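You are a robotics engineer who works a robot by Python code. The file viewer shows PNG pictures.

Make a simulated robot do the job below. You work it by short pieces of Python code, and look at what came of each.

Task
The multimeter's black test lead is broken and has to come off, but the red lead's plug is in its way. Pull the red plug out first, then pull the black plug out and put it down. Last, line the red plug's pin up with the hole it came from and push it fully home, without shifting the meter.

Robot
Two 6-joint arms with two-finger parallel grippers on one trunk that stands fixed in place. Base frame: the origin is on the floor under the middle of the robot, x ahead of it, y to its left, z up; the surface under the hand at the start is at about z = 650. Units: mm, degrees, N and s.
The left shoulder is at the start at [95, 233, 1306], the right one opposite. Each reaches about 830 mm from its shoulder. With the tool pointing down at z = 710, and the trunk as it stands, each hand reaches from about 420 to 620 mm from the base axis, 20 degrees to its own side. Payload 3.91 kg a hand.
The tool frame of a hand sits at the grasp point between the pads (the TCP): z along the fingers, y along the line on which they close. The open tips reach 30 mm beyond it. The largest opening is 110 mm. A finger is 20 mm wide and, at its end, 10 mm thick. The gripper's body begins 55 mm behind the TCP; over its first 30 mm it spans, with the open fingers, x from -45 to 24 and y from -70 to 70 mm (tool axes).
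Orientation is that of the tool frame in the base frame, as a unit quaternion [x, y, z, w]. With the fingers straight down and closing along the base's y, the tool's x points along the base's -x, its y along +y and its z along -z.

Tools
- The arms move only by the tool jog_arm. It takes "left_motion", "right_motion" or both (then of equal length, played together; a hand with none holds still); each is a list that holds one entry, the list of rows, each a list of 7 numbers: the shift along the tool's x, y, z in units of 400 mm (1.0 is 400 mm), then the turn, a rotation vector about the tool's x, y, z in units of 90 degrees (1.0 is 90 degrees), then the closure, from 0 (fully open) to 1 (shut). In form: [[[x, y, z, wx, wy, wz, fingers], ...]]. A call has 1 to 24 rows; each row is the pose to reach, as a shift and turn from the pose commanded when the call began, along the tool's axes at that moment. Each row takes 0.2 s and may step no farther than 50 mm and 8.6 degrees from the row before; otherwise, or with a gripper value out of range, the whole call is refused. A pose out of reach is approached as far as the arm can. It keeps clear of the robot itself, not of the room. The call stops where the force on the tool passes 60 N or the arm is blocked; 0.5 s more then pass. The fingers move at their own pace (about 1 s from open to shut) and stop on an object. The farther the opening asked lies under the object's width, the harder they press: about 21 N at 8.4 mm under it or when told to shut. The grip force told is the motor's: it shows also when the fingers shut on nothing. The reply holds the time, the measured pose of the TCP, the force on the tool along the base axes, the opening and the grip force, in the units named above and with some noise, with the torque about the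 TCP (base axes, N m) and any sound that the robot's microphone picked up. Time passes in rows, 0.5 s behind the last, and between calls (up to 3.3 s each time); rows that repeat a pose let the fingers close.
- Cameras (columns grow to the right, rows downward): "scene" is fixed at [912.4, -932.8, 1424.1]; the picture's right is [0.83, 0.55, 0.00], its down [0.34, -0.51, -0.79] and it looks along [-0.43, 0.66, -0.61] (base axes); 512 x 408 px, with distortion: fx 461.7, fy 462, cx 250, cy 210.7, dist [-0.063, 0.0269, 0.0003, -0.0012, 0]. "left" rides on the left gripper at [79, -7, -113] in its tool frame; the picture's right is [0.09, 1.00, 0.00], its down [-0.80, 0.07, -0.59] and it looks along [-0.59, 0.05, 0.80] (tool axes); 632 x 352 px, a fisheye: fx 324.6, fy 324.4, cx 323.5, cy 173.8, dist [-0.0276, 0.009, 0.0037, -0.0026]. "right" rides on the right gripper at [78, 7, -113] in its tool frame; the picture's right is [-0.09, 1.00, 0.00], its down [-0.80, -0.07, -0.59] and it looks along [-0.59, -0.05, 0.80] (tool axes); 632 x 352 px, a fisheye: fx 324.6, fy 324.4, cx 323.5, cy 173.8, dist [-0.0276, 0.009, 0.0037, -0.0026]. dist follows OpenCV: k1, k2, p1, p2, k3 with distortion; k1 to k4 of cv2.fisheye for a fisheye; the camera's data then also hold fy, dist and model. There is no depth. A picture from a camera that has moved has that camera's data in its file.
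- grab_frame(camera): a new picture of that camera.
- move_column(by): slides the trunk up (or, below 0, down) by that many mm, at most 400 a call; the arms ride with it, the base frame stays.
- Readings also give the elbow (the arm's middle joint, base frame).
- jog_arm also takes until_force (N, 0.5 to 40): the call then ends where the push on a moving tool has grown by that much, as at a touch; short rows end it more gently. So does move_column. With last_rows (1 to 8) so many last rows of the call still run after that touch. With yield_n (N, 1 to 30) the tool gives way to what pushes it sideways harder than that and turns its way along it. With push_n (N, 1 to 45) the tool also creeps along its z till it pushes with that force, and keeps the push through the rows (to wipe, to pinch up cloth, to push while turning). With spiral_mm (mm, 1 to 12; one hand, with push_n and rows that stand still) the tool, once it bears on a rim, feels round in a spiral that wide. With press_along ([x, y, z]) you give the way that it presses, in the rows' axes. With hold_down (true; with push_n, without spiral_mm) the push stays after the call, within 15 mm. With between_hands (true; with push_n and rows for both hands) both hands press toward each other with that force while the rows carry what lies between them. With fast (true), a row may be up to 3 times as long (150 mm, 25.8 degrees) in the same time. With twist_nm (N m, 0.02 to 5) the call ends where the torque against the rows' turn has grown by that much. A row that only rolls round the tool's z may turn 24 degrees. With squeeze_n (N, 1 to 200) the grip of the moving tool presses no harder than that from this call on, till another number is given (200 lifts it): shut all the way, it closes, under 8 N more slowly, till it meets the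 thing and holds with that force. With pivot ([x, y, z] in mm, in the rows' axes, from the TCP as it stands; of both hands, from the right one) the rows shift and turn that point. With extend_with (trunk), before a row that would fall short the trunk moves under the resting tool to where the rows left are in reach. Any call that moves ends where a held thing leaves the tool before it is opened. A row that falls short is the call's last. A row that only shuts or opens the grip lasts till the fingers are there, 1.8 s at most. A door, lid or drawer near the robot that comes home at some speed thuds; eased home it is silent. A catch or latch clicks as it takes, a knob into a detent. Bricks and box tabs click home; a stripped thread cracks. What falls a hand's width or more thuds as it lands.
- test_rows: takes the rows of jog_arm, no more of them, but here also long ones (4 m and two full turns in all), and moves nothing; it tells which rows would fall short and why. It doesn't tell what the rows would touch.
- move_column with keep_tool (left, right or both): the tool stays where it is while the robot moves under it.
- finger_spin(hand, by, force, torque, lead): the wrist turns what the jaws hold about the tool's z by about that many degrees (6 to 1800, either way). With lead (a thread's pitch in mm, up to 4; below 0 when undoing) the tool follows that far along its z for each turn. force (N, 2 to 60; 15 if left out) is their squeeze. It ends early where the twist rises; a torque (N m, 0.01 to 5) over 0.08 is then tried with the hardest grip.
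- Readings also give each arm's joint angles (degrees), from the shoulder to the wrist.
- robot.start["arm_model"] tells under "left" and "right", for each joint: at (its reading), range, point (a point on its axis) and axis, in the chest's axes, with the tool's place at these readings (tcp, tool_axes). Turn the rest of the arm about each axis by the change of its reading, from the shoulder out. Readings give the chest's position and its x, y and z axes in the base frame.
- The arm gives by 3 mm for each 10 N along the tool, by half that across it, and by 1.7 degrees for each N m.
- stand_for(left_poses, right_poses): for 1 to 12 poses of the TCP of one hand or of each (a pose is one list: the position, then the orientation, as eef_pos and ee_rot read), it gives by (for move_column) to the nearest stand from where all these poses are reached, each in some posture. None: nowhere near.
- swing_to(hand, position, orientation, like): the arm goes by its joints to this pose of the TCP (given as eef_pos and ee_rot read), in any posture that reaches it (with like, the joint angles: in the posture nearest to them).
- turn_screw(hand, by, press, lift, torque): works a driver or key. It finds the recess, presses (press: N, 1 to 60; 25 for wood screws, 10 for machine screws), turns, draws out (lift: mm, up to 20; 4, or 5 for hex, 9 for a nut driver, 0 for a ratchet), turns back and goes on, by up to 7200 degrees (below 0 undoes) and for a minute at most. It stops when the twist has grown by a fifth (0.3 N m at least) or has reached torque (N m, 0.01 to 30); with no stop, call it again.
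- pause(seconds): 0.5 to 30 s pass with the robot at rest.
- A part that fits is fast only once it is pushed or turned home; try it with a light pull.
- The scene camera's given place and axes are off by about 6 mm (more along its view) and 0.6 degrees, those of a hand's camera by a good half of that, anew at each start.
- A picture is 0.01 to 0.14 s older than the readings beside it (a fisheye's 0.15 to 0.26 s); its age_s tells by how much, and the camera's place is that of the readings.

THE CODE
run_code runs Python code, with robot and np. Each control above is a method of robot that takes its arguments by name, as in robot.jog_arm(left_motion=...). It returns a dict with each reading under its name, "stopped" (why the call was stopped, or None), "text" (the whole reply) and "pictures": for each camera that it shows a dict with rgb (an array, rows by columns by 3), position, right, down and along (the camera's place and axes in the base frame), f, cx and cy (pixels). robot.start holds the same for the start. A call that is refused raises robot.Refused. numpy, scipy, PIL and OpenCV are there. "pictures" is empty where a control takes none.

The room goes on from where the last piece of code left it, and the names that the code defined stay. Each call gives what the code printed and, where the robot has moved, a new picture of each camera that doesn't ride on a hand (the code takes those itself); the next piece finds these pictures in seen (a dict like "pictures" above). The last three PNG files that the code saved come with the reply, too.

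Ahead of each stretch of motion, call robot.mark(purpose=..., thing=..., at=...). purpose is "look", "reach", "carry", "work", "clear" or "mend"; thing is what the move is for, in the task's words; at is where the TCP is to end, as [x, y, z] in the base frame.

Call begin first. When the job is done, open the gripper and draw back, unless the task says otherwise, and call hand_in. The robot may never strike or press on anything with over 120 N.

Request:
begin()

```text
The code runs in /workdir/runs/start0.
time_s: 0.0
left_eef_pos: [599.1, -46.5, 1032.3]
left_ee_rot: [0.0, 1.0, 0.001, -0.001]
left_contact_force: [0.4, 0.5, 0.4]
left_ft_torque: [0.01, -0.03, -0.01]
left_opening: 110.2
left_grasp_force: 0.0
left_joint angles: [57.5, -19.7, 0.0, 59.6, -5.4, -114.4, 26.1]
left_elbow: [347.4, 78.8, 1122.5]
right_eef_pos: [344.8, -393.5, 1155.1]
right_ee_rot: [0.0, 1.0, 0.0, 0.0]
right_contact_force: [0.0, 0.8, -0.4]
right_ft_torque: [0.0, 0.0, -0.04]
right_opening: 109.8
right_grasp_force: 0.1
right_joint angles: [-14.1, 128.1, 0.0, 130.2, 111.9, -55.1, 34.5]
right_elbow: [131.5, -509.4, 1506.3]
trunk travel left (down, up): [-793.0, 147.0]
chest position: [4.9, -3.3, 1298.6]
chest axes: [[1.0, 0.0002, -0.0038], [-0.0002, 1.0, 0.0024], [0.0038, -0.0024, 1.0]]
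at 0 s; pictures: scene
```

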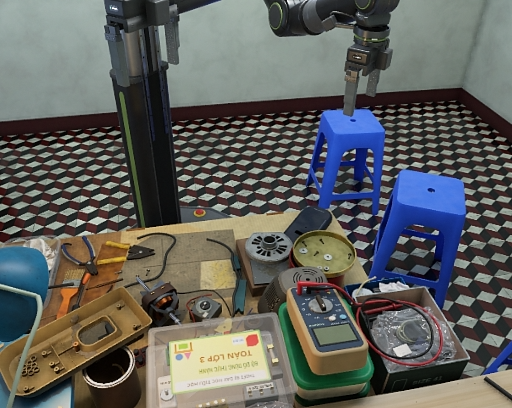

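```python
from PIL import Image
import cv2, json
print({k:v for k,v in robot.start.items() if k not in('pictures','text')})
P={}
for c in ['scene','left','right']:
    r=robot.grab_frame(camera=c)
    p=r['pictures'][c]; P[c]=p
    print(c,{k:v for k,v in p.items() if k!='rgb'})
im=Image.fromarray(P['scene']['rgb']); im.crop((260,250,460,408)).resize((1200,948),Image.LANCZOS).save('a.png')
Image.fromarray(P['left']['rgb']).resize((1264,704),Image.LANCZOS).save('b.png')
Image.fromarray(P['right']['rgb']).resize((1264,704),Image.LANCZOS).save('c.png')
```

```text
{'stopped': None, 'time_s': 0.0, 'left_eef_pos': [599.1, -46.5, 1032.3], 'left_ee_rot': [0.0, 1.0, 0.001, -0.001], 'left_contact_force': [0.4, 0.5, 0.4], 'left_ft_torque': [0.01, -0.03, -0.01], 'left_opening': 110.2, 'left_grasp_force': 0.0, 'left_joint angles': [57.5, -19.7, 0.0, 59.6, -5.4, -114.4, 26.1], 'left_elbow': [347.4, 78.8, 1122.5], 'right_eef_pos': [344.8, -393.5, 1155.1], 'right_ee_rot': [0.0, 1.0, 0.0, 0.0], 'right_contact_force': [0.0, 0.8, -0.4], 'right_ft_torque': [0.0, 0.0, -0.04], 'right_opening': 109.8, 'right_grasp_force': 0.1, 'right_joint angles': [-14.1, 128.1, 0.0, 130.2, 111.9, -55.1, 34.5], 'right_elbow': [131.5, -509.4, 1506.3], 'trunk travel left (down, up)': [-793.0, 147.0], 'chest position': [4.9, -3.3, 1298.6], 'chest axes': [[1.0, 0.0002, -0.0038], [-0.0002, 1.0, 0.0024], [0.0038, -0.0024, 1.0]], 'arm_model': {'left': {'at': [57.5, -19.69, 0.0, 59.62, -5.41, -114.45, 26.07], 'range': [[-66.0, 170.0], [-23.0, 147.0], [0.0, 0.0], [2.0, 144.0], [-164.0, 164.0], [-115.0, 115.0], [-172.0, 172.0]], 'point': [[75.1, 168.1, 0.1], [89.7, 236.2, 7.7], [163.3, 190.7, -51.7], [345.8, 80.4, -174.1], [428.2, 38.2, -153.1], [589.0, -40.2, -70.2], [589.3, -40.4, -125.2]], 'axis': [[0.0009, -0.9695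, -0.2451], [0.5343, -0.2067, 0.8196], [0.0, 0.0, 0.0], [-0.472, -0.8773, 0.0865], [-0.8156, 0.3973, -0.4207], [-0.4383, -0.8988, 0.0009], [-0.0063, 0.0041, 1.0]], 'slides': [False, False, False, False, False, False, False], 'tcp': [590.2, -40.9, -260.1], 'tool_axes': [[-1.0, -0.0012, -0.0063], [-0.0012, 1.0, -0.0041], [0.0063, -0.0041, -1.0]]}, 'right': {'at': [-14.12, 128.11, 0.0, 130.23, 111.94, -55.05, 34.53], 'range': [[-66.0, 170.0], [-23.0, 147.0], [0.0, 0.0], [2.0, 144.0], [-164.0, 164.0], [-115.0, 115.0], [-172.0, 172.0]], 'point': [[75.1, -161.9, 0.9], [70.9, -231.8, 1.5], [81.0, -314.5, 65.3], [123.9, -508.9, 209.5], [200.9, -478.8, 162.9], [334.8, -387.6, 50.5], [335.2, -387.8, -4.5]], 'axis': [[-0.0009, -0.9683, 0.2497], [-0.9707, 0.0609, 0.2325], [0.0, 0.0, 0.0], [0.2203, 0.6122, 0.7594], [0.6791, 0.4627, -0.5699], [0.5673, -0.8235, 0.0074], [0.007, -0.0041, -1.0]], 'slides': [False, False, False, False, False, False, False], 'tcp': [336.2, -388.3, -139.5], 'tool_axes': [[-1.0, -0.0005, -0.007], [-0.0005, 1.0, -0.0041], [0.007, -0.0041, -1.0]]}}}
scene {'position': array([ 912.4, -932.8, 1424.1]), 'right': array([0.8349, 0.5504, 0.    ]), 'down': array([ 0.3381, -0.513 , -0.789 ]), 'along': array([-0.4343,  0.6588, -0.6144]), 'f': 461.7, 'cx': 250.0, 'cy': 210.7, 'fy': 462.0, 'dist': array([-0.063 ,  0.0269,  0.0003, -0.0012,  0.    ]), 'model': 'radial', 'age_s': 0.019}
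left {'position': array([ 519.9,  -53.3, 1145.7]), 'right': array([-0.091 ,  0.9959,  0.001 ]), 'down': array([0.8007, 0.0725, 0.5946]), 'along': array([ 0.5921,  0.0548, -0.804 ]), 'f': 324.6, 'cx': 323.5, 'cy': 173.8, 'fy': 324.4, 'dist': array([-0.0276,  0.009 ,  0.0037, -0.0026]), 'model': 'fisheye', 'age_s': 0.154}
right {'position': array([ 265.9, -388. , 1267.5]), 'right': array([ 8.790e-02,  9.961e-01, -1.000e-04]), 'down': array([ 0.802 , -0.0707,  0.593 ]), 'along': array([ 0.5907, -0.0522, -0.8051]), 'f': 324.6, 'cx': 323.5, 'cy': 173.8, 'fy': 324.4, 'dist': array([-0.0276,  0.009 ,  0.0037, -0.0026]), 'model': 'fisheye', 'age_s': 0.151}
at 0 s; pictures: a.png, b.png, c.png
```

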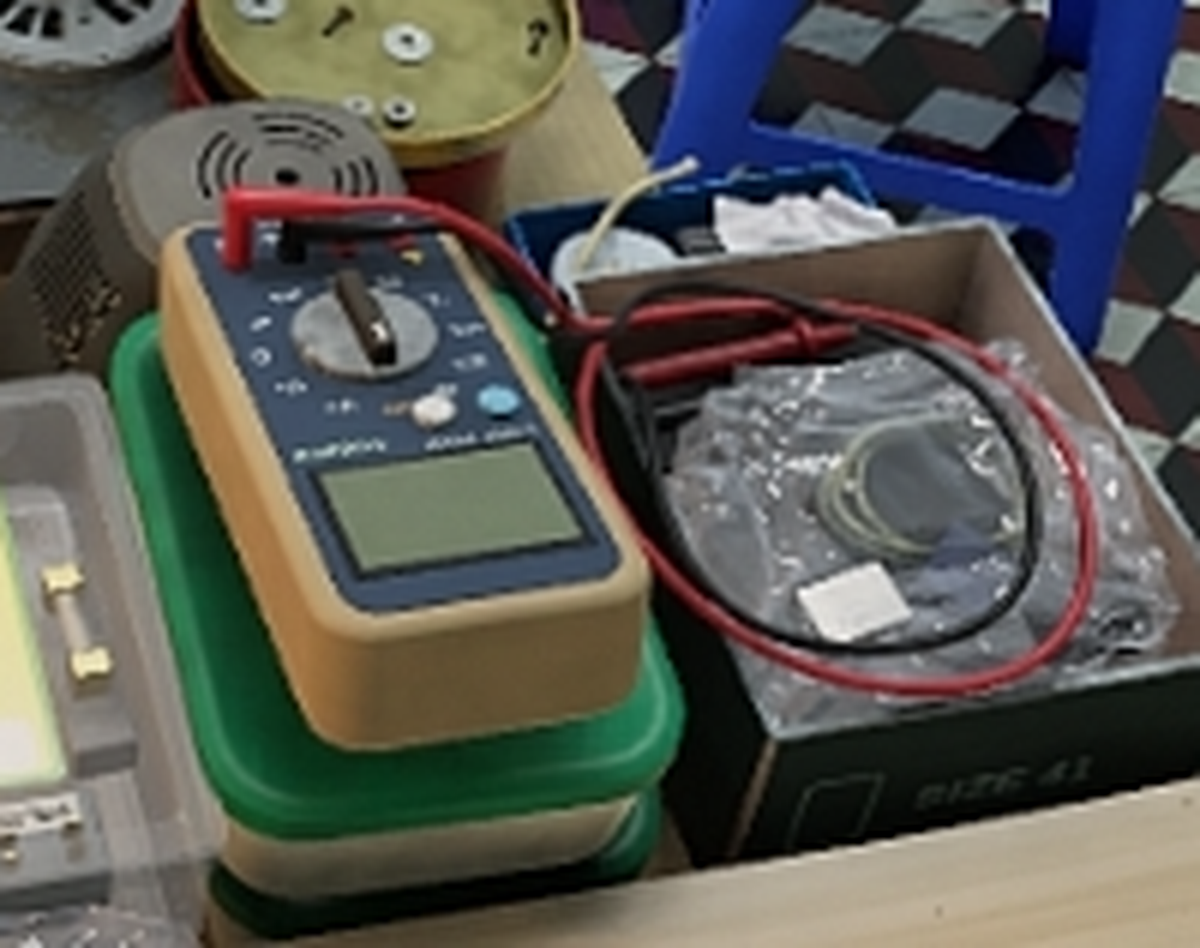

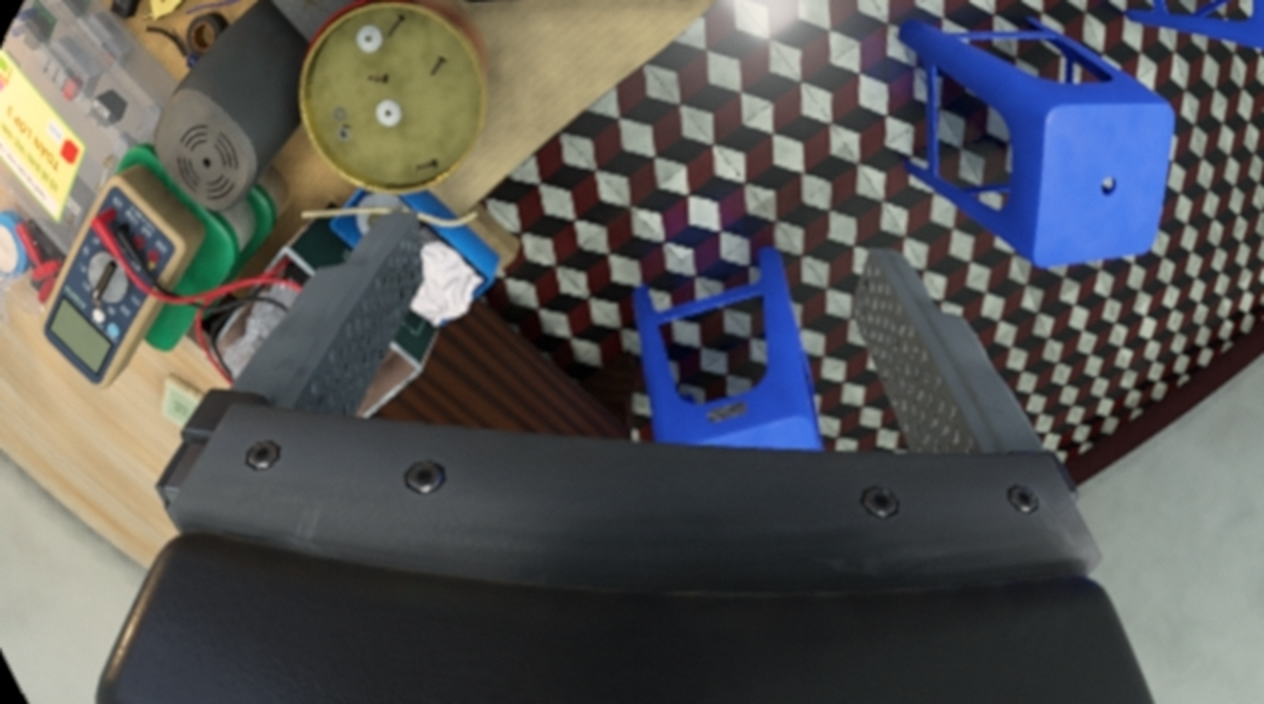

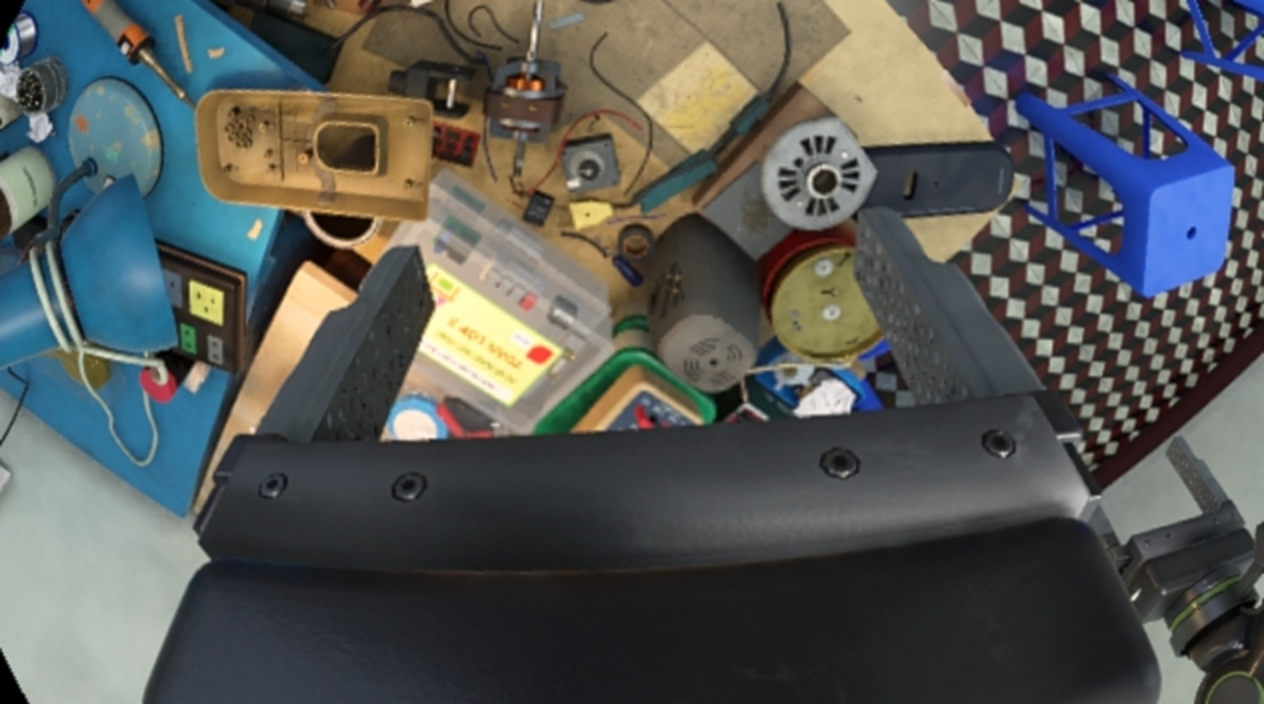

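```python
from scipy.spatial.transform import Rotation as R
def KD(p): return np.array([[p['f'],0,p['cx']],[0,p['fy'],p['cy']],[0,0,1.]]),np.array(p['dist'],float)
def camR(p): return np.array([p['right'],p['down'],p['along']]).T
def ray(p,u,v):
    K,D=KD(p); pt=np.array([[[u,v]]],float)
    n=cv2.fisheye.undistortPoints(pt,K,D) if p['model']=='fisheye' else cv2.undistortPoints(pt,K,D)
    d=camR(p)@np.array([n[0,0,0],n[0,0,1],1]); return np.array(p['position'],float),d/np.linalg.norm(d)
def proj(p,X):
    X=np.atleast_2d(np.array(X,float)); K,D=KD(p); c=(X-p['position'])@camR(p)
    if p['model']=='fisheye': o,_=cv2.fisheye.projectPoints(c.reshape(-1,1,3),np.zeros(3),np.zeros(3),K,D)
    else: o,_=cv2.projectPoints(c.reshape(-1,1,3),np.zeros(3),np.zeros(3),K,D)
    return o.reshape(-1,2)
def tri(obs):
    A=np.zeros((3,3));b=np.zeros(3);rs=[ray(*o) for o in obs]
    for o,d in rs:
        M=np.eye(3)-np.outer(d,d);A+=M;b+=M@o
    X=np.linalg.solve(A,b); return X,[round(float(np.linalg.norm(np.cross(X-o,d))),1) for o,d in rs]
def onz(p,u,v,z):
    o,d=ray(p,u,v); return o+d*(z-o[2])/d[2]
def crop(p,box,s,name,pts=None,grid=10):
    im=Image.fromarray(p['rgb']).crop(box); im=im.resize((im.width*s,im.height*s),Image.BICUBIC); a=np.array(im)
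    if grid:
        for u in range((box[0]//grid+1)*grid,box[2],grid):
            x=int((u-box[0]+.5)*s); cv2.line(a,(x,0),(x,8),(255,255,0),1); cv2.putText(a,str(u),(x-12,20),0,.4,(255,255,0),1)
        for v in range((box[1]//grid+1)*grid,box[3],grid):
            y=int((v-box[1]+.5)*s); cv2.line(a,(0,y),(8,y),(255,255,0),1); cv2.putText(a,str(v),(10,y+4),0,.4,(255,255,0),1)
    if pts is not None:
        for u,v in pts: cv2.drawMarker(a,(int((u-box[0]+.5)*s),int((v-box[1]+.5)*s)),(0,255,0),cv2.MARKER_CROSS,10,1)
    Image.fromarray(a).save(name)
def avg(c,n=8):
    ps=[robot.grab_frame(camera=c)['pictures'][c] for i in range(n)]
    p=dict(ps[-1]); p['rgb']=np.mean([q['rgb'].astype(float) for q in ps],0).round().astype(np.uint8)
    for k in ['position','right','down','along']: p[k]=np.mean([q[k] for q in ps],0)
    return p
np.set_printoptions(precision=2,suppress=True)
S0=avg('scene');L0=avg('left');R0=avg('right')
crop(S0,(275,270,385,385),9,'a.png')
crop(L0,(10,70,130,200),8,'b.png')
crop(R0,(260,160,380,230),9,'c.png')
```

```text
at 0 s; pictures: a.png, b.png, c.png
```

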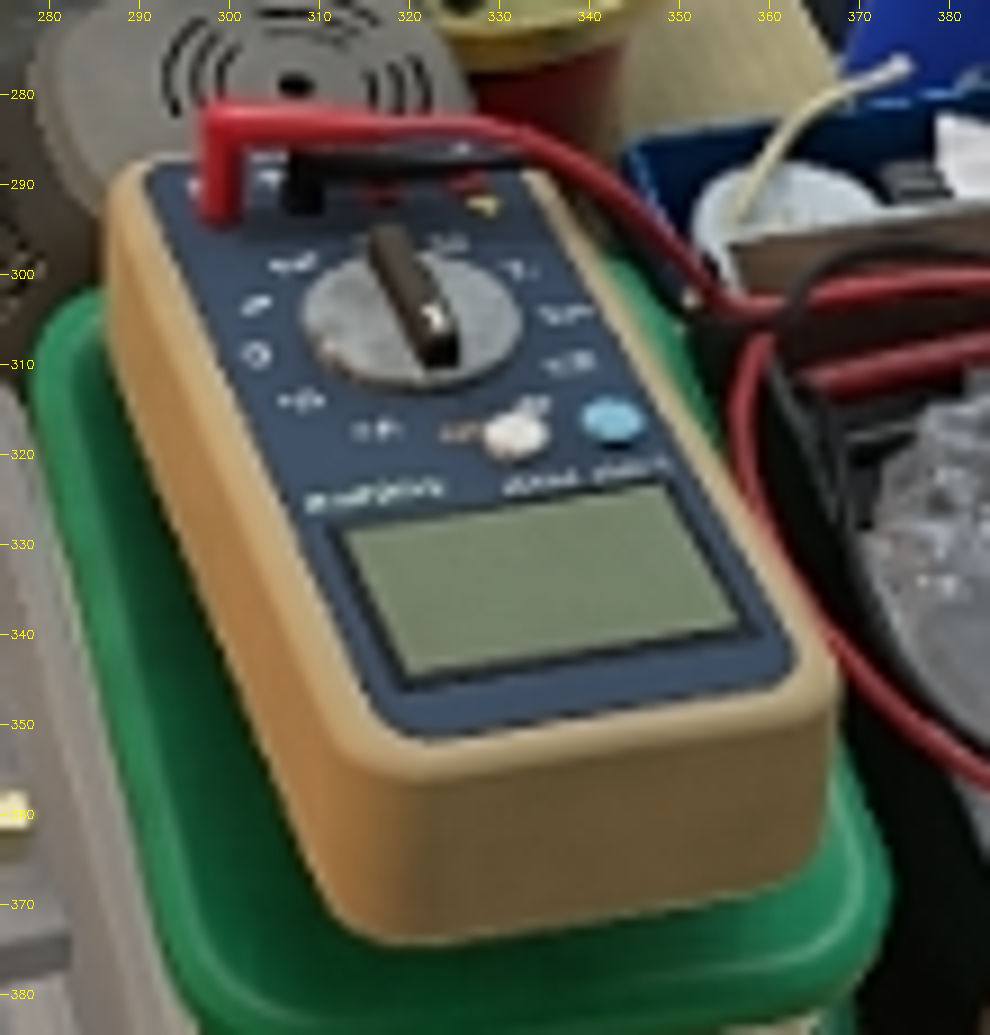

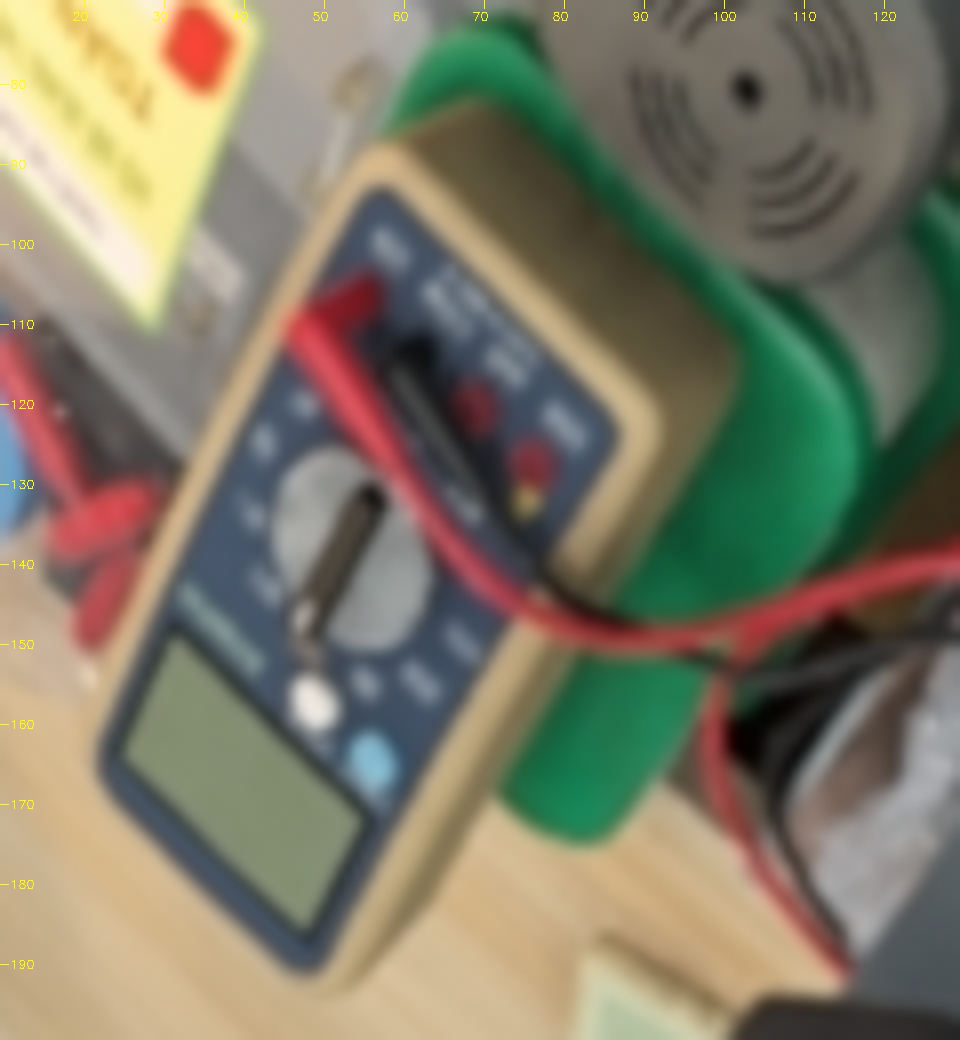

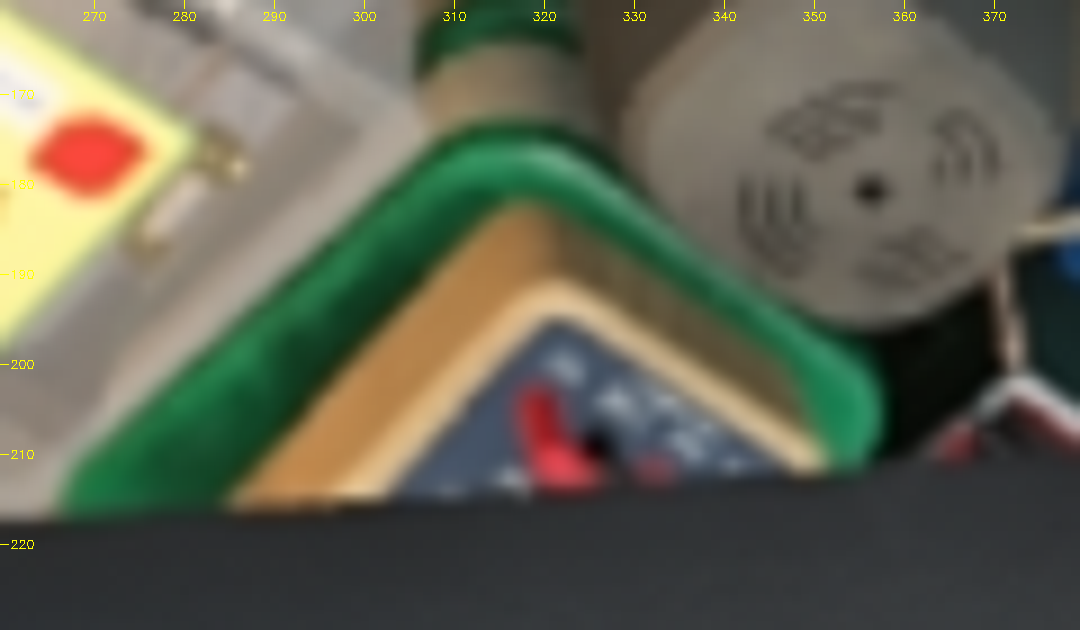

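```python
def s(x,y): return (S0,275+x/9-.5,270+y/9-.5)
def l(x,y): return (L0,10+x/8-.5,70+y/8-.5)
def r_(x,y): return (R0,260+x/9-.5,160+y/9-.5)
F={'white':[s(516,433),l(314,701)],'blue':[s(612,418),l(372,763)],
'lcd1':[s(343,532),l(178,636)],'lcd2':[s(662,485),l(366,822)],'lcd3':[s(737,624),l(305,935)],'lcd4':[s(410,679),l(120,755)],
'redbase':[s(220,220),l(368,292),r_(537,398)],'redtop':[s(222,108),l(303,328),r_(556,468)],
'blkbase':[s(303,207),l(418,350),r_(597,442)],'j3':[s(382,194),l(476,408),r_(655,472)],'j4':[s(463,183),l(534,463)],
'spk':[s(295,86),l(746,90),r_(870,191)],'redarm':[s(465,127),l(410,490)]}
T={}
for k,o in F.items():
    X,e=tri(o);T[k]=X;print(k,X,e)
```

```text
white [ 758.01 -461.31  833.07] [1.5, 1.5]
blue [ 771.39 -449.26  833.7 ] [1.3, 1.3]
lcd1 [ 742.92 -498.54  834.57] [0.9, 0.9]
lcd2 [ 785.67 -458.49  834.32] [0.9, 0.9]
lcd3 [ 810.52 -485.59  843.13] [0.7, 0.7]
lcd4 [ 768.3  -526.12  843.34] [1.5, 1.5]
redbase [ 678.82 -429.82  808.57] [4.9, 2.0, 5.8]
redtop [ 674.81 -424.86  833.21] [4.9, 0.7, 5.0]
blkbase [ 691.04 -418.55  809.65] [4.9, 1.9, 5.3]
j3 [ 702.57 -406.82  809.12] [4.9, 2.5, 6.0]
j4 [ 716.31 -394.22  812.3 ] [2.0, 2.0]
spk [ 659.6  -355.37  769.34] [5.0, 1.4, 5.6]
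redarm [ 713.25 -404.01  835.73] [7.0, 7.0]
at 0 s; pictures: none, as the robot has not moved
```

```python
from scipy.optimize import least_squares
def U(v): v=np.array(v,float); return v/np.linalg.norm(v)
AM=robot.start['arm_model']; CH0=np.array(robot.start['chest position']); CA=np.array(robot.start['chest axes']).T
def fk(h,q,ch=None,full=False):
    ch=CH0 if ch is None else np.array(ch)
    m=AM[h]; Rm=np.eye(3); t=np.zeros(3); pts=[]
    for i in range(7):
        p=np.array(m['point'][i]); a=np.array(m['axis'][i]); pts.append(CA@(Rm@p+t)+ch)
        if np.linalg.norm(a)<.5: continue
        Ri=R.from_rotvec(U(a)*np.radians(q[i]-m['at'][i])).as_matrix()
        t=t+Rm@(p-Ri@p); Rm=Rm@Ri
    pos=CA@(Rm@np.array(m['tcp'])+t)+ch; M=CA@Rm@np.array(m['tool_axes']).T
    return (pos,M,np.array(pts)) if full else (pos,M)
def ik(h,pos,M,q0,ch=None):
    idx=[0,1,3,4,5,6]; rg=np.array(AM[h]['range'])[idx]
    def f(x):
        q=np.zeros(7);q[idx]=x;p,m=fk(h,q,ch); return np.r_[p-pos,R.from_matrix(m@M.T).as_rotvec()*200]
    s_=least_squares(f,np.clip(np.array(q0,float)[idx],rg[:,0]+.01,rg[:,1]-.01),bounds=(rg[:,0],rg[:,1]))
    q=np.zeros(7);q[idx]=s_.x; return q,np.linalg.norm(s_.fun)
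def frame(z,x):
    z=U(z); x=np.array(x,float); x=U(x-z*(x@z)); return np.array([x,np.cross(z,x),z]).T
def pose(p,M): return [float(v) for v in list(p)+list(R.from_matrix(M).as_quat())]
n=U([-0.165,0.177,0.97]); a=U([0.87,0.48,0.06])
Mg=frame(-n,-a)
print(robot.stand_for(right_poses=[pose(T['redbase']+n*40,Mg),pose(T['blkbase']+n*33,Mg),pose(T['redbase']+n*110,Mg)])['text'])
print(robot.stand_for(left_poses=[pose(T['blkbase']+n*33,Mg)])['text'])
print(robot.stand_for(left_poses=[pose(T['blkbase']+n*13+np.array([-14,14,0]),frame([.68,-.73,0],[0,0,1]))])['text'])
for dz in [0,-100,-150,-200,-250,-300]:
    ch=CH0+[0,0,dz]
    q,e=ik('right',T['blkbase']+n*33,Mg,robot.start['right_joint angles'],ch); print(dz,q,round(e,1),fk('right',q,ch,True)[2][3])
    q,e=ik('left',np.array([650,-300,870.]),frame([.68,-.73,0],[0,0,1]),[60,-10,0,30,0,0,0],ch); print('   L',q,round(e,1),fk('left',q,ch,True)[2][3])
crop(S0,(320,265,470,400),8,'a.png')
crop(L0,(60,90,250,220),6,'b.png')
crop(S0,(0,0,512,408),2,'c.png',grid=50)
```

```text
by: -200.0
by: None
by: None
0 [-66.   147.     0.    97.66  88.24  17.94  19.39] 291.6 [ 289.08 -462.54 1448.21]
   L [  52.79  -23.      0.      5.04  -48.76   31.08 -148.34] 94.2 [ 327.54   65.27 1105.24]
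-100 [-61.58 147.     0.    95.89  76.22  16.97  32.61] 238.7 [ 282.98 -458.61 1363.59]
   L [  61.33  -23.      0.      3.51  -48.58   32.68 -142.6 ] 65.8 [ 348.99   55.73 1042.59]
-150 [-57.04 147.     0.    96.02  64.2   14.53  45.45] 217.2 [ 275.44 -454.7  1328.91]
   L [  66.59  -23.      0.      2.    -47.98   32.92 -139.57] 60.3 [ 359.26   49.5  1016.99]
-200 [-52.25 147.     0.    95.88  46.08  13.11  64.4 ] 198.9 [ 266.17 -450.76 1294.36]
   L [  71.42  -23.      0.      2.    -49.2    31.95 -134.69] 60.1 [366.61  43.6  990.1 ]
-250 [-43.64 147.     0.    99.84 164.    -8.13 -53.58] 186.9 [ 246.28 -444.2  1270.06]
   L [  76.66  -23.      0.      2.    -51.03   30.17 -128.86] 63.0 [372.3   37.04 965.8 ]
-300 [-39.71 147.     0.    97.8  164.   -13.12 -52.73] 174.5 [ 235.93 -441.47 1230.75]
   L [  82.34  -23.      0.      2.    -54.     27.48 -121.56] 66.7 [375.7   29.83 944.04]
at 0 s; pictures: scene, a.png, b.png, c.png
```

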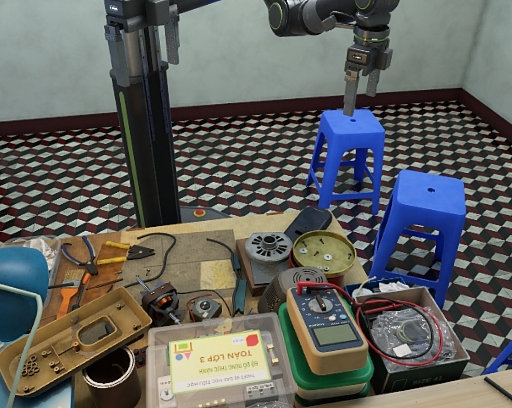

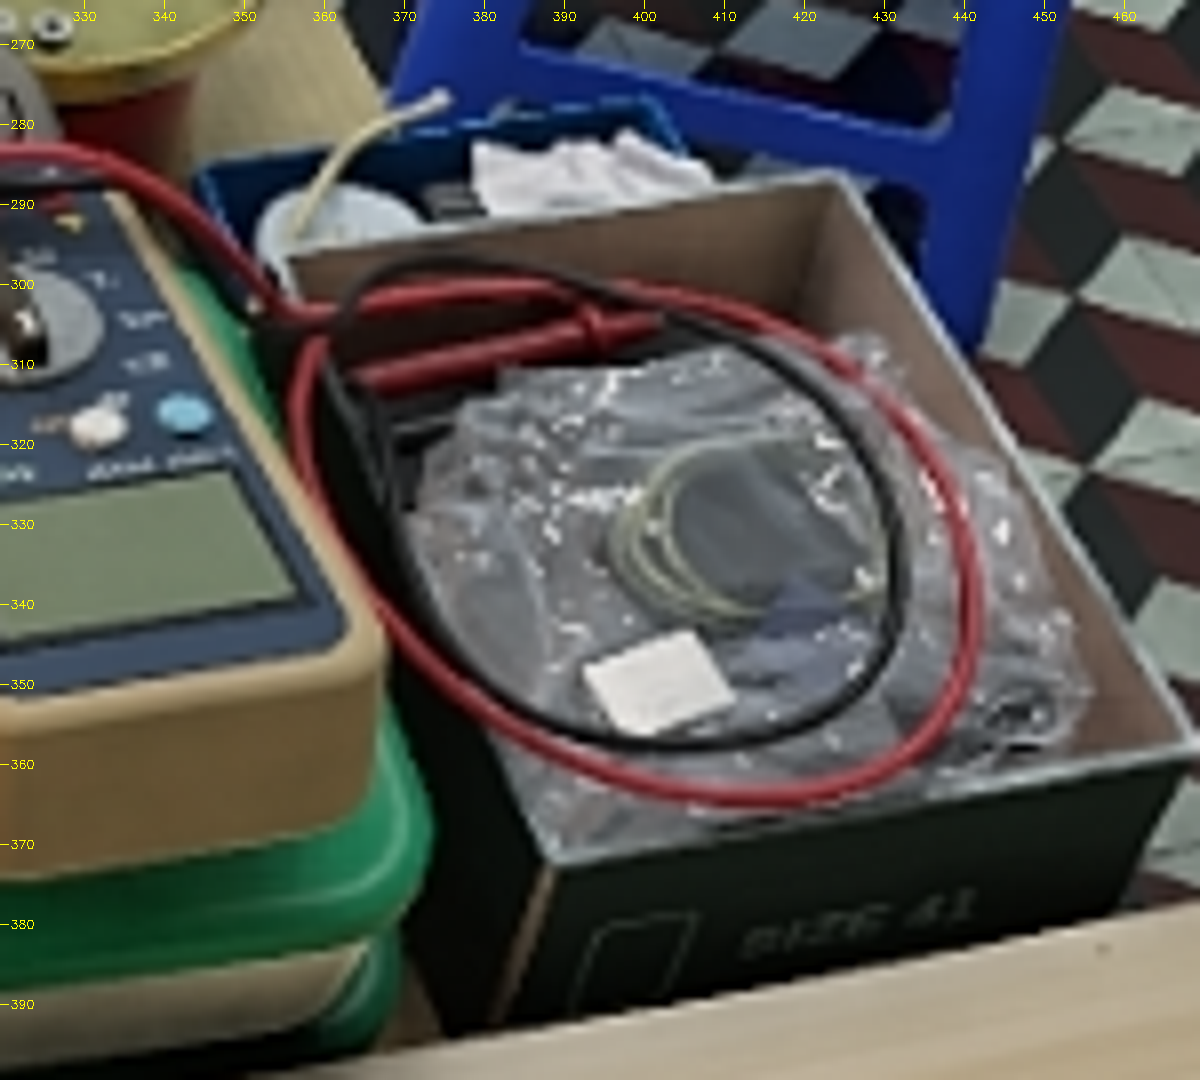

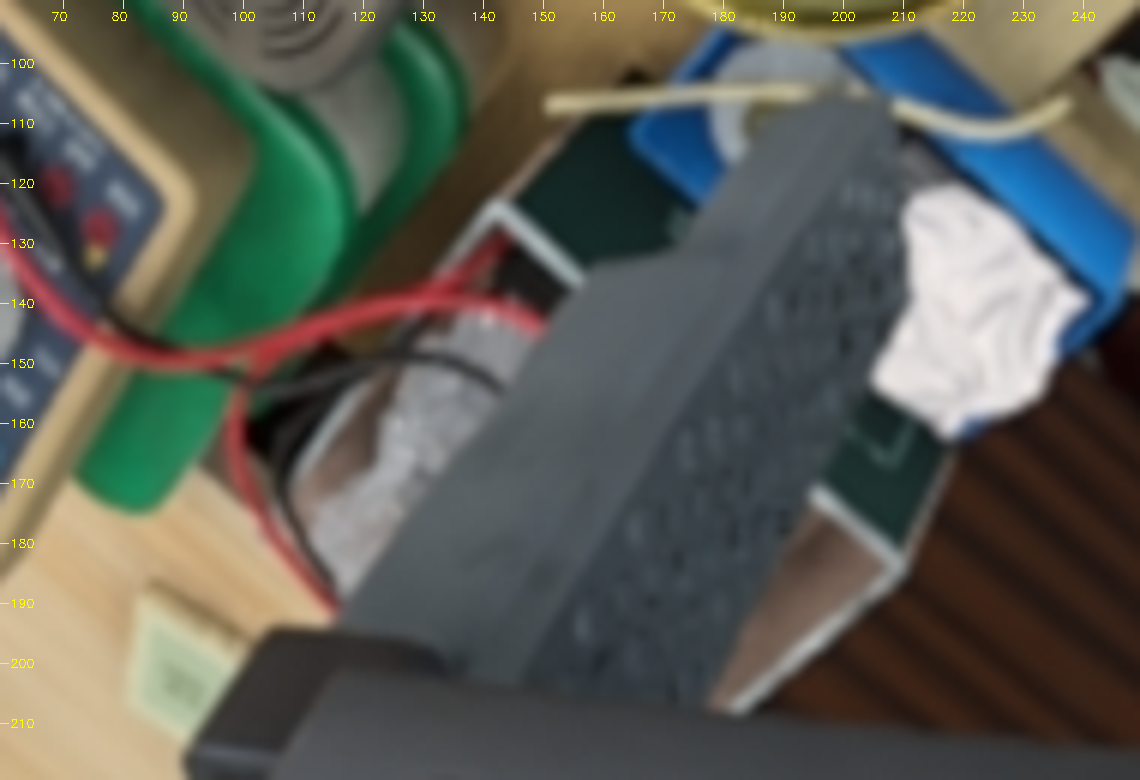

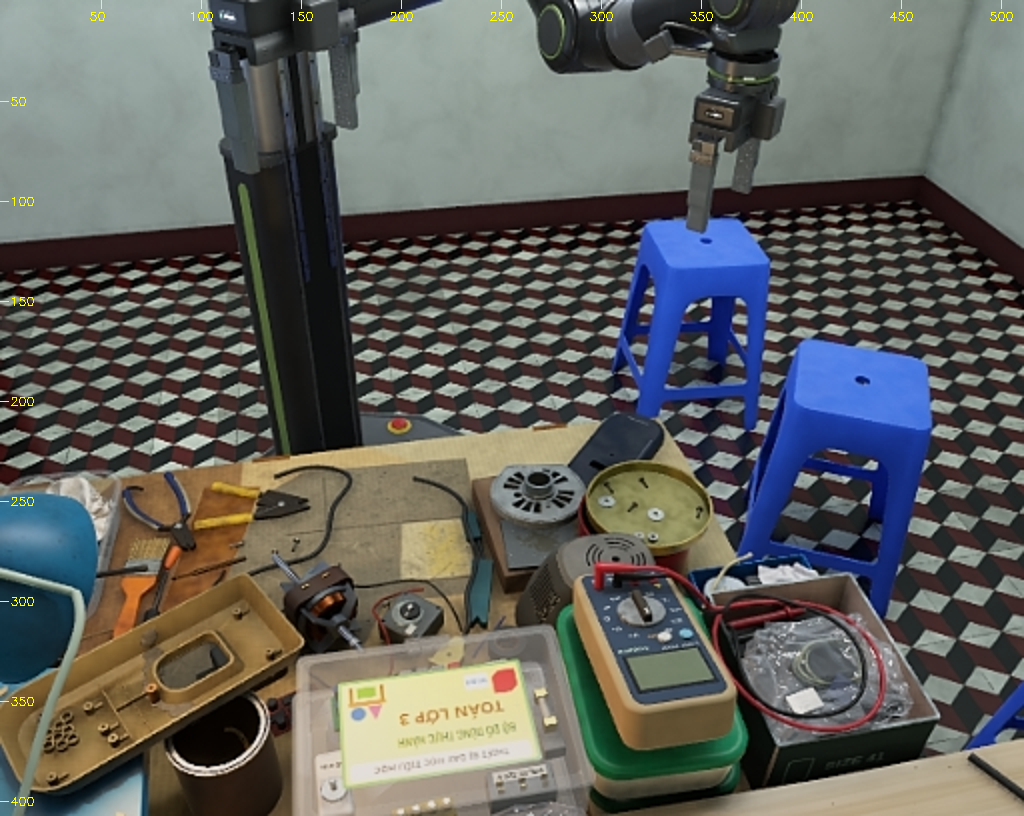

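```python
rng=np.random.default_rng(0)
def iks(h,pos,M,ch,n_=25):
    rg=np.array(AM[h]['range']); out=[]; best=1e9
    for i in range(n_):
        q,e=ik(h,pos,M,rng.uniform(rg[:,0],rg[:,1]),ch); best=min(best,e)
        if e<.5 and not any(np.abs(q-o).max()<2 for o in out): out.append(q)
    return out,best
for dz in [-150,-200,-250,-300]:
    ch=CH0+[0,0,dz]
    o,b=iks('right',T['blkbase']+n*33,Mg,ch)
    for q in o: print(dz,q,fk('right',q,ch,True)[2][3])
def s2(x,y): return (S0,320+x/8-.5,265+y/8-.5)
def l2(x,y): return (L0,60+x/6-.5,90+y/6-.5)
print('box c1',tri([s2(283,255),l2(500,205)]),'c2',tri([s2(838,175),l2(902,565)]))
for z in [755]:
    print(onz(*s2(555,862),z),onz(*s2(1195,745),z))
print('tin washer',tri([(S0,655/2-.25,514/2-.25),(L0,388/2-.25,113/2-.25),(R0,831/2-.25,313/2-.25)]))
print('hex',tri([(S0,504/2-.25,681/2-.25),l(198,52),r_(88,155)]))
# red cable: match scene samples to left-camera polyline
Lp=[l(303,328),l(360,415),l(410,490),l(460,560),l(520,605),l(580,630),l(650,638),l(720,630),l(800,605),l(880,575),l2(420,298),l2(480,303),l2(540,322)]
Lp=np.array([p[1:] for p in Lp]); Ld=np.vstack([np.linspace(Lp[i],Lp[i+1],20) for i in range(len(Lp)-1)])
for o in [s(222,115),s(300,120),s(400,126),s(465,127),s(530,140),s(600,180),s(660,235),s(715,295),s(770,310),s2(400,298),s2(500,287)]:
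    c=[tri([o,(L0,*q)]) for q in Ld]; i=np.argmin([x[1][0] for x in c]); print(np.round(o[1:]),c[i],Ld[i])
```

```text
-150 [ 50.16  25.89   0.    51.9   12.67 -93.55 -33.85] [ 369.47 -352.11  974.23]
-200 [  52.73   27.62    0.     56.06   13.75 -100.38  -33.75] [ 377.04 -358.51  940.93]
-250 [  56.3    29.26    0.     58.28   14.62 -106.29  -33.94] [ 386.93 -362.93  912.94]
-300 [  60.73   30.74    0.     58.73   15.07 -111.31  -34.49] [ 397.85 -365.05  889.76]
box c1 (array([ 748.69, -315.59,  740.4 ]), [2.1, 2.1]) c2 (array([ 857.3 , -212.56,  739.25]), [0.5, 0.5])
[ 867.58 -450.02  755.  ] [ 973.3  -349.34  755.  ]
tin washer (array([ 645.59, -225.21,  717.36]), [4.8, 0.5, 5.0])
hex (array([ 643.5 , -526.07,  758.14]), [4.3, 2.5, 6.0])
[299. 282.] (array([ 678.29, -422.44,  834.54]), [0.0, 0.0]) [ 48.88 112.79]
[308. 283.] (array([ 691.34, -415.56,  834.65]), [0.2, 0.2]) [ 54.12 120.8 ]
[319. 284.] (array([ 708.56, -406.46,  834.87]), [0.0, 0.0]) [ 61.41 131.67]
[326. 284.] (array([ 719.09, -400.26,  835.21]), [0.2, 0.2]) [ 66.01 138.12]
[333. 285.] (array([ 730.12, -393.44,  831.89]), [0.1, 0.1]) [ 72.53 143.64]
[341. 290.] (array([ 743.32, -386.77,  822.36]), [0.1, 0.1]) [ 81.61 148.09]
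[348. 296.] (array([ 754.89, -379.25,  806.52]), [0.0, 0.0]) [ 92.59 149.04]
[354. 302.] (array([ 763.95, -363.73,  779.46]), [0.0, 0.0]) [110.03 144.93]
[360. 304.] (array([ 769.14, -337.22,  752.29]), [0.0, 0.0]) [131.61 139.34]
[370. 302.] (array([ 780.12, -313.61,  742.55]), [0.2, 0.2]) [147.39 142.5 ]
[382. 300.] (array([ 791.01, -305.9 ,  744.14]), [10.7, 10.7]) [149.5  143.17]
at 0 s; pictures: none, as the robot has not moved
```

```python
from scipy.optimize import minimize
def nearest_left(target,ch,pitch,zfix):
    idx=[0,1,3,4,5,6]; rg=np.array(AM['left']['range'])[idx].copy(); rg[:,0]+=2; rg[:,1]-=2; rg[2,0]=15
    def f(x):
        q=np.zeros(7);q[idx]=x;p,m=fk('left',q,ch); g=p+20*m[:,2]
        return np.r_[(g[:2]-target[:2])*.1,g[2]-zfix,300*m[2,1],300*(m[2,2]+np.sin(np.radians(pitch)))]
    res=[]
    for i in range(10):
        s_=least_squares(f,rng.uniform(rg[:,0],rg[:,1]),bounds=(rg[:,0],rg[:,1])); res.append((s_.cost,s_.x))
    res.sort(key=lambda r:r[0]); q=np.zeros(7);q[idx]=res[0][1];p,m=fk('left',q,ch); return q,p+20*m[:,2],m[:,2],m[:,0]
for dz in [-150,-200,-250]:
  for pitch in [0,20,45]:
    print(dz,pitch,*nearest_left(np.array([740,-380.]),CH0+[0,0,dz],pitch,850))
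```

```text
-150 0 [  56.71  -21.      0.     15.    -65.51   35.65 -126.48] [ 670.13 -252.23  850.67] [ 0.48 -0.88 -0.  ] [ 0. -0.  1.]
-150 20 [ 65.05 -21.     0.    15.    71.53 -31.3   96.98] [ 683.65 -263.83  850.47] [ 0.41 -0.85 -0.34] [ 0.15 -0.31  0.94]
-150 45 [ 73.58 -21.     0.    15.    33.35 -47.38 -45.87] [ 676.94 -241.35  850.45] [ 0.29 -0.65 -0.7 ] [-0.29  0.64 -0.71]
-200 0 [  62.59  -21.      0.     15.    -69.97   34.83 -117.78] [ 684.3  -268.53  850.49] [ 0.45 -0.89 -0.  ] [ 0. -0.  1.]
-200 20 [ 70.66 -21.     0.    15.    67.76 -33.12 -75.11] [ 693.25 -278.14  850.36] [ 0.39 -0.85 -0.34] [-0.14  0.31 -0.94]
-200 45 [ 79.07 -21.     0.    15.    33.59 -50.61 -41.55] [ 682.3  -253.95  850.35] [ 0.3  -0.65 -0.7 ] [-0.29  0.64 -0.71]
-250 0 [  68.27  -21.      0.     15.    -73.87   33.91 -109.62] [ 694.8  -283.55  850.36] [ 0.42 -0.91 -0.  ] [ 0. -0.  1.]
-250 20 [ 76.19 -21.     0.    15.    64.39 -34.5  112.62] [ 699.79 -291.42  850.27] [ 0.39 -0.86 -0.34] [ 0.14 -0.31  0.94]
-250 45 [ 84.53 -21.     0.    15.    33.43 -53.4  -36.35] [ 684.97 -265.5   850.27] [ 0.31 -0.64 -0.7 ] [-0.31  0.64 -0.71]
at 0 s; pictures: none, as the robot has not moved
```

```python
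pre=T['redbase']+n*105
DZ=-230
ch=CH0+[0,0,DZ]
qpre,e=ik('right',pre,Mg,[55,28,0,57,14,-103,-34],ch); print(pre,qpre,e)
for h in [30,60,80]:
    print(h,ik('right',T['redbase']+n*h,Mg,qpre,ch))
for z in [850,870,890]:
  for yaw in [29,0,-30]:
    Mh=frame([0,0,-1],[-np.cos(np.radians(yaw)),-np.sin(np.radians(yaw)),0]); print(z,yaw,ik('right',np.array([688,-278,z]),Mh,qpre,ch))
q0=np.array(robot.start['right_joint angles'])
for t in np.linspace(0,1,11):
    p,m,pts=fk('right',q0+(qpre-q0)*t,None,True); print(round(t,1),p,m[:,2],pts[3])
```

```text
[ 661.49 -411.23  910.44] [  56.46   31.97    0.     67.35   17.69 -115.    -32.45] 3.1990731195527844
30 (array([  52.39,   30.21,    0.  ,   60.7 ,   15.97, -104.87,  -33.89]), np.float64(5.409464489942784e-13))
60 (array([  53.75,   30.92,    0.  ,   63.97,   16.63, -109.46,  -33.22]), np.float64(2.616452161001436e-13))
80 (array([  54.88,   31.37,    0.  ,   65.77,   17.03, -112.36,  -32.82]), np.float64(4.047238286723711e-13))
850 29 (array([  62.35,   17.93,    0.  ,   50.97,   17.42, -113.19,  -25.28]), np.float64(5.810361417622905e-13))
850 0 (array([  62.34,   17.93,    0.  ,   50.99,   17.42, -113.2 ,    3.72]), np.float64(1.6820758636682995e-13))
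850 -30 (array([  62.34,   17.93,    0.  ,   51.  ,   17.42, -113.2 ,   33.73]), np.float64(9.604627339350261e-13))
870 29 (array([  64.05,   18.47,    0.  ,   51.1 ,   17.89, -115.  ,  -25.1 ]), np.float64(1.168768026341339))
870 0 (array([  64.05,   18.47,    0.  ,   51.11,   17.89, -115.  ,    3.91]), np.float64(1.1998815356071464))
870 -30 (array([  64.05,   18.47,    0.  ,   51.11,   17.89, -115.  ,   33.91]), np.float64(1.220332051241297))
890 29 (array([  66.75,   19.02,    0.  ,   48.51,   18.27, -115.  ,  -25.47]), np.float64(8.212474079250498))
890 0 (array([  66.75,   19.02,    0.  ,   48.51,   18.27, -115.  ,    3.54]), np.float64(8.244428290522826))
890 -30 (array([  66.75,   19.01,    0.  ,   48.52,   18.27, -115.  ,   33.54]), np.float64(8.265383342855555))
0.0 [ 340.8  -391.47 1157.01] [ 0. -0. -1.] [ 129.64 -512.71 1506.38]
0.1 [ 387.93 -430.96 1177.13] [ 0.18 -0.04 -0.98] [ 108.33 -543.52 1462.81]
0.2 [ 427.61 -471.99 1195.16] [ 0.32 -0.09 -0.94] [ 100.12 -566.34 1411.98]
0.3 [ 460.81 -511.18 1206.69] [ 0.42 -0.13 -0.9 ] [ 105.91 -579.89 1357.83]
0.4 [ 489.95 -544.17 1208.8 ] [ 0.48 -0.18 -0.86] [ 125.4  -583.14 1304.45]
0.5 [ 517.98 -566.15 1200.96] [ 0.5  -0.21 -0.84] [ 157.06 -575.38 1255.77]
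0.6 [ 547.27 -572.67 1185.36] [ 0.48 -0.23 -0.85] [ 198.31 -556.3  1215.17]
0.7 [ 578.59 -560.57 1166.31] [ 0.43 -0.23 -0.87] [ 245.69 -526.07 1185.28]
0.8 [ 610.63 -528.68 1149.17] [ 0.36 -0.21 -0.91] [ 295.18 -485.34 1167.69]
0.9 [ 640.33 -478.14 1138.96] [ 0.28 -0.18 -0.94] [ 342.51 -435.27 1162.87]
1.0 [ 663.62 -412.19 1139.24] [ 0.17 -0.17 -0.97] [ 383.57 -377.46 1170.16]
at 0 s; pictures: none, as the robot has not moved
```

```python
DZ=-200
pre=T['redbase']+n*100
hi=pre-[0,0,DZ]
qpre,e=ik('right',hi,Mg,[55,28,0,57,14,-103,-34]); print(qpre,e)
robot.mark(purpose='reach',thing='red plug',at=[float(v) for v in T['redbase']+n*40])
r=robot.swing_to(hand='right',position=pose(hi,Mg)[:3],orientation=pose(hi,Mg)[3:],like=[float(v) for v in qpre])
print(r['text'])
R1=avg('right')
crop(R1,(0,0,632,352),2,'a.png',grid=50)
crop(R1,(220,0,460,180),5,'b.png')
```

```text
[  53.37   30.84    0.     67.11   16.95 -112.08  -32.22] 5.835539373970328e-11
time_s: 4.5
left_eef_pos: [598.9, -46.7, 1032.5]
left_ee_rot: [0.0, 1.0, 0.002, -0.001]
left_contact_force: [-0.3, 0.5, -0.3]
left_ft_torque: [-0.01, -0.03, 0.04]
left_opening: 110.2
left_grasp_force: 0.1
left_joint angles: [57.3, -19.9, 0.0, 60.2, -5.7, -114.9, 26.1]
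left_elbow: [350.4, 75.8, 1120.9]
right_eef_pos: [662.2, -412.1, 1106.3]
right_ee_rot: [-0.244, 0.962, -0.108, 0.058]
right_contact_force: [0.1, 0.1, -0.9]
right_ft_torque: [-0.02, 0.0, 0.01]
right_opening: 109.8
right_grasp_force: 0.0
right_joint angles: [52.7, 31.1, 0.0, 69.8, 17.2, -113.6, -31.5]
right_elbow: [371.3, -374.4, 1147.8]
trunk travel left (down, up): [-793.0, 147.0]
chest position: [7.1, -1.8, 1298.1]
chest axes: [[1.0, 0.0, -0.0052], [0.0, 1.0, 0.002], [0.0052, -0.002, 1.0]]
at 4 s; pictures: scene, a.png, b.png
```

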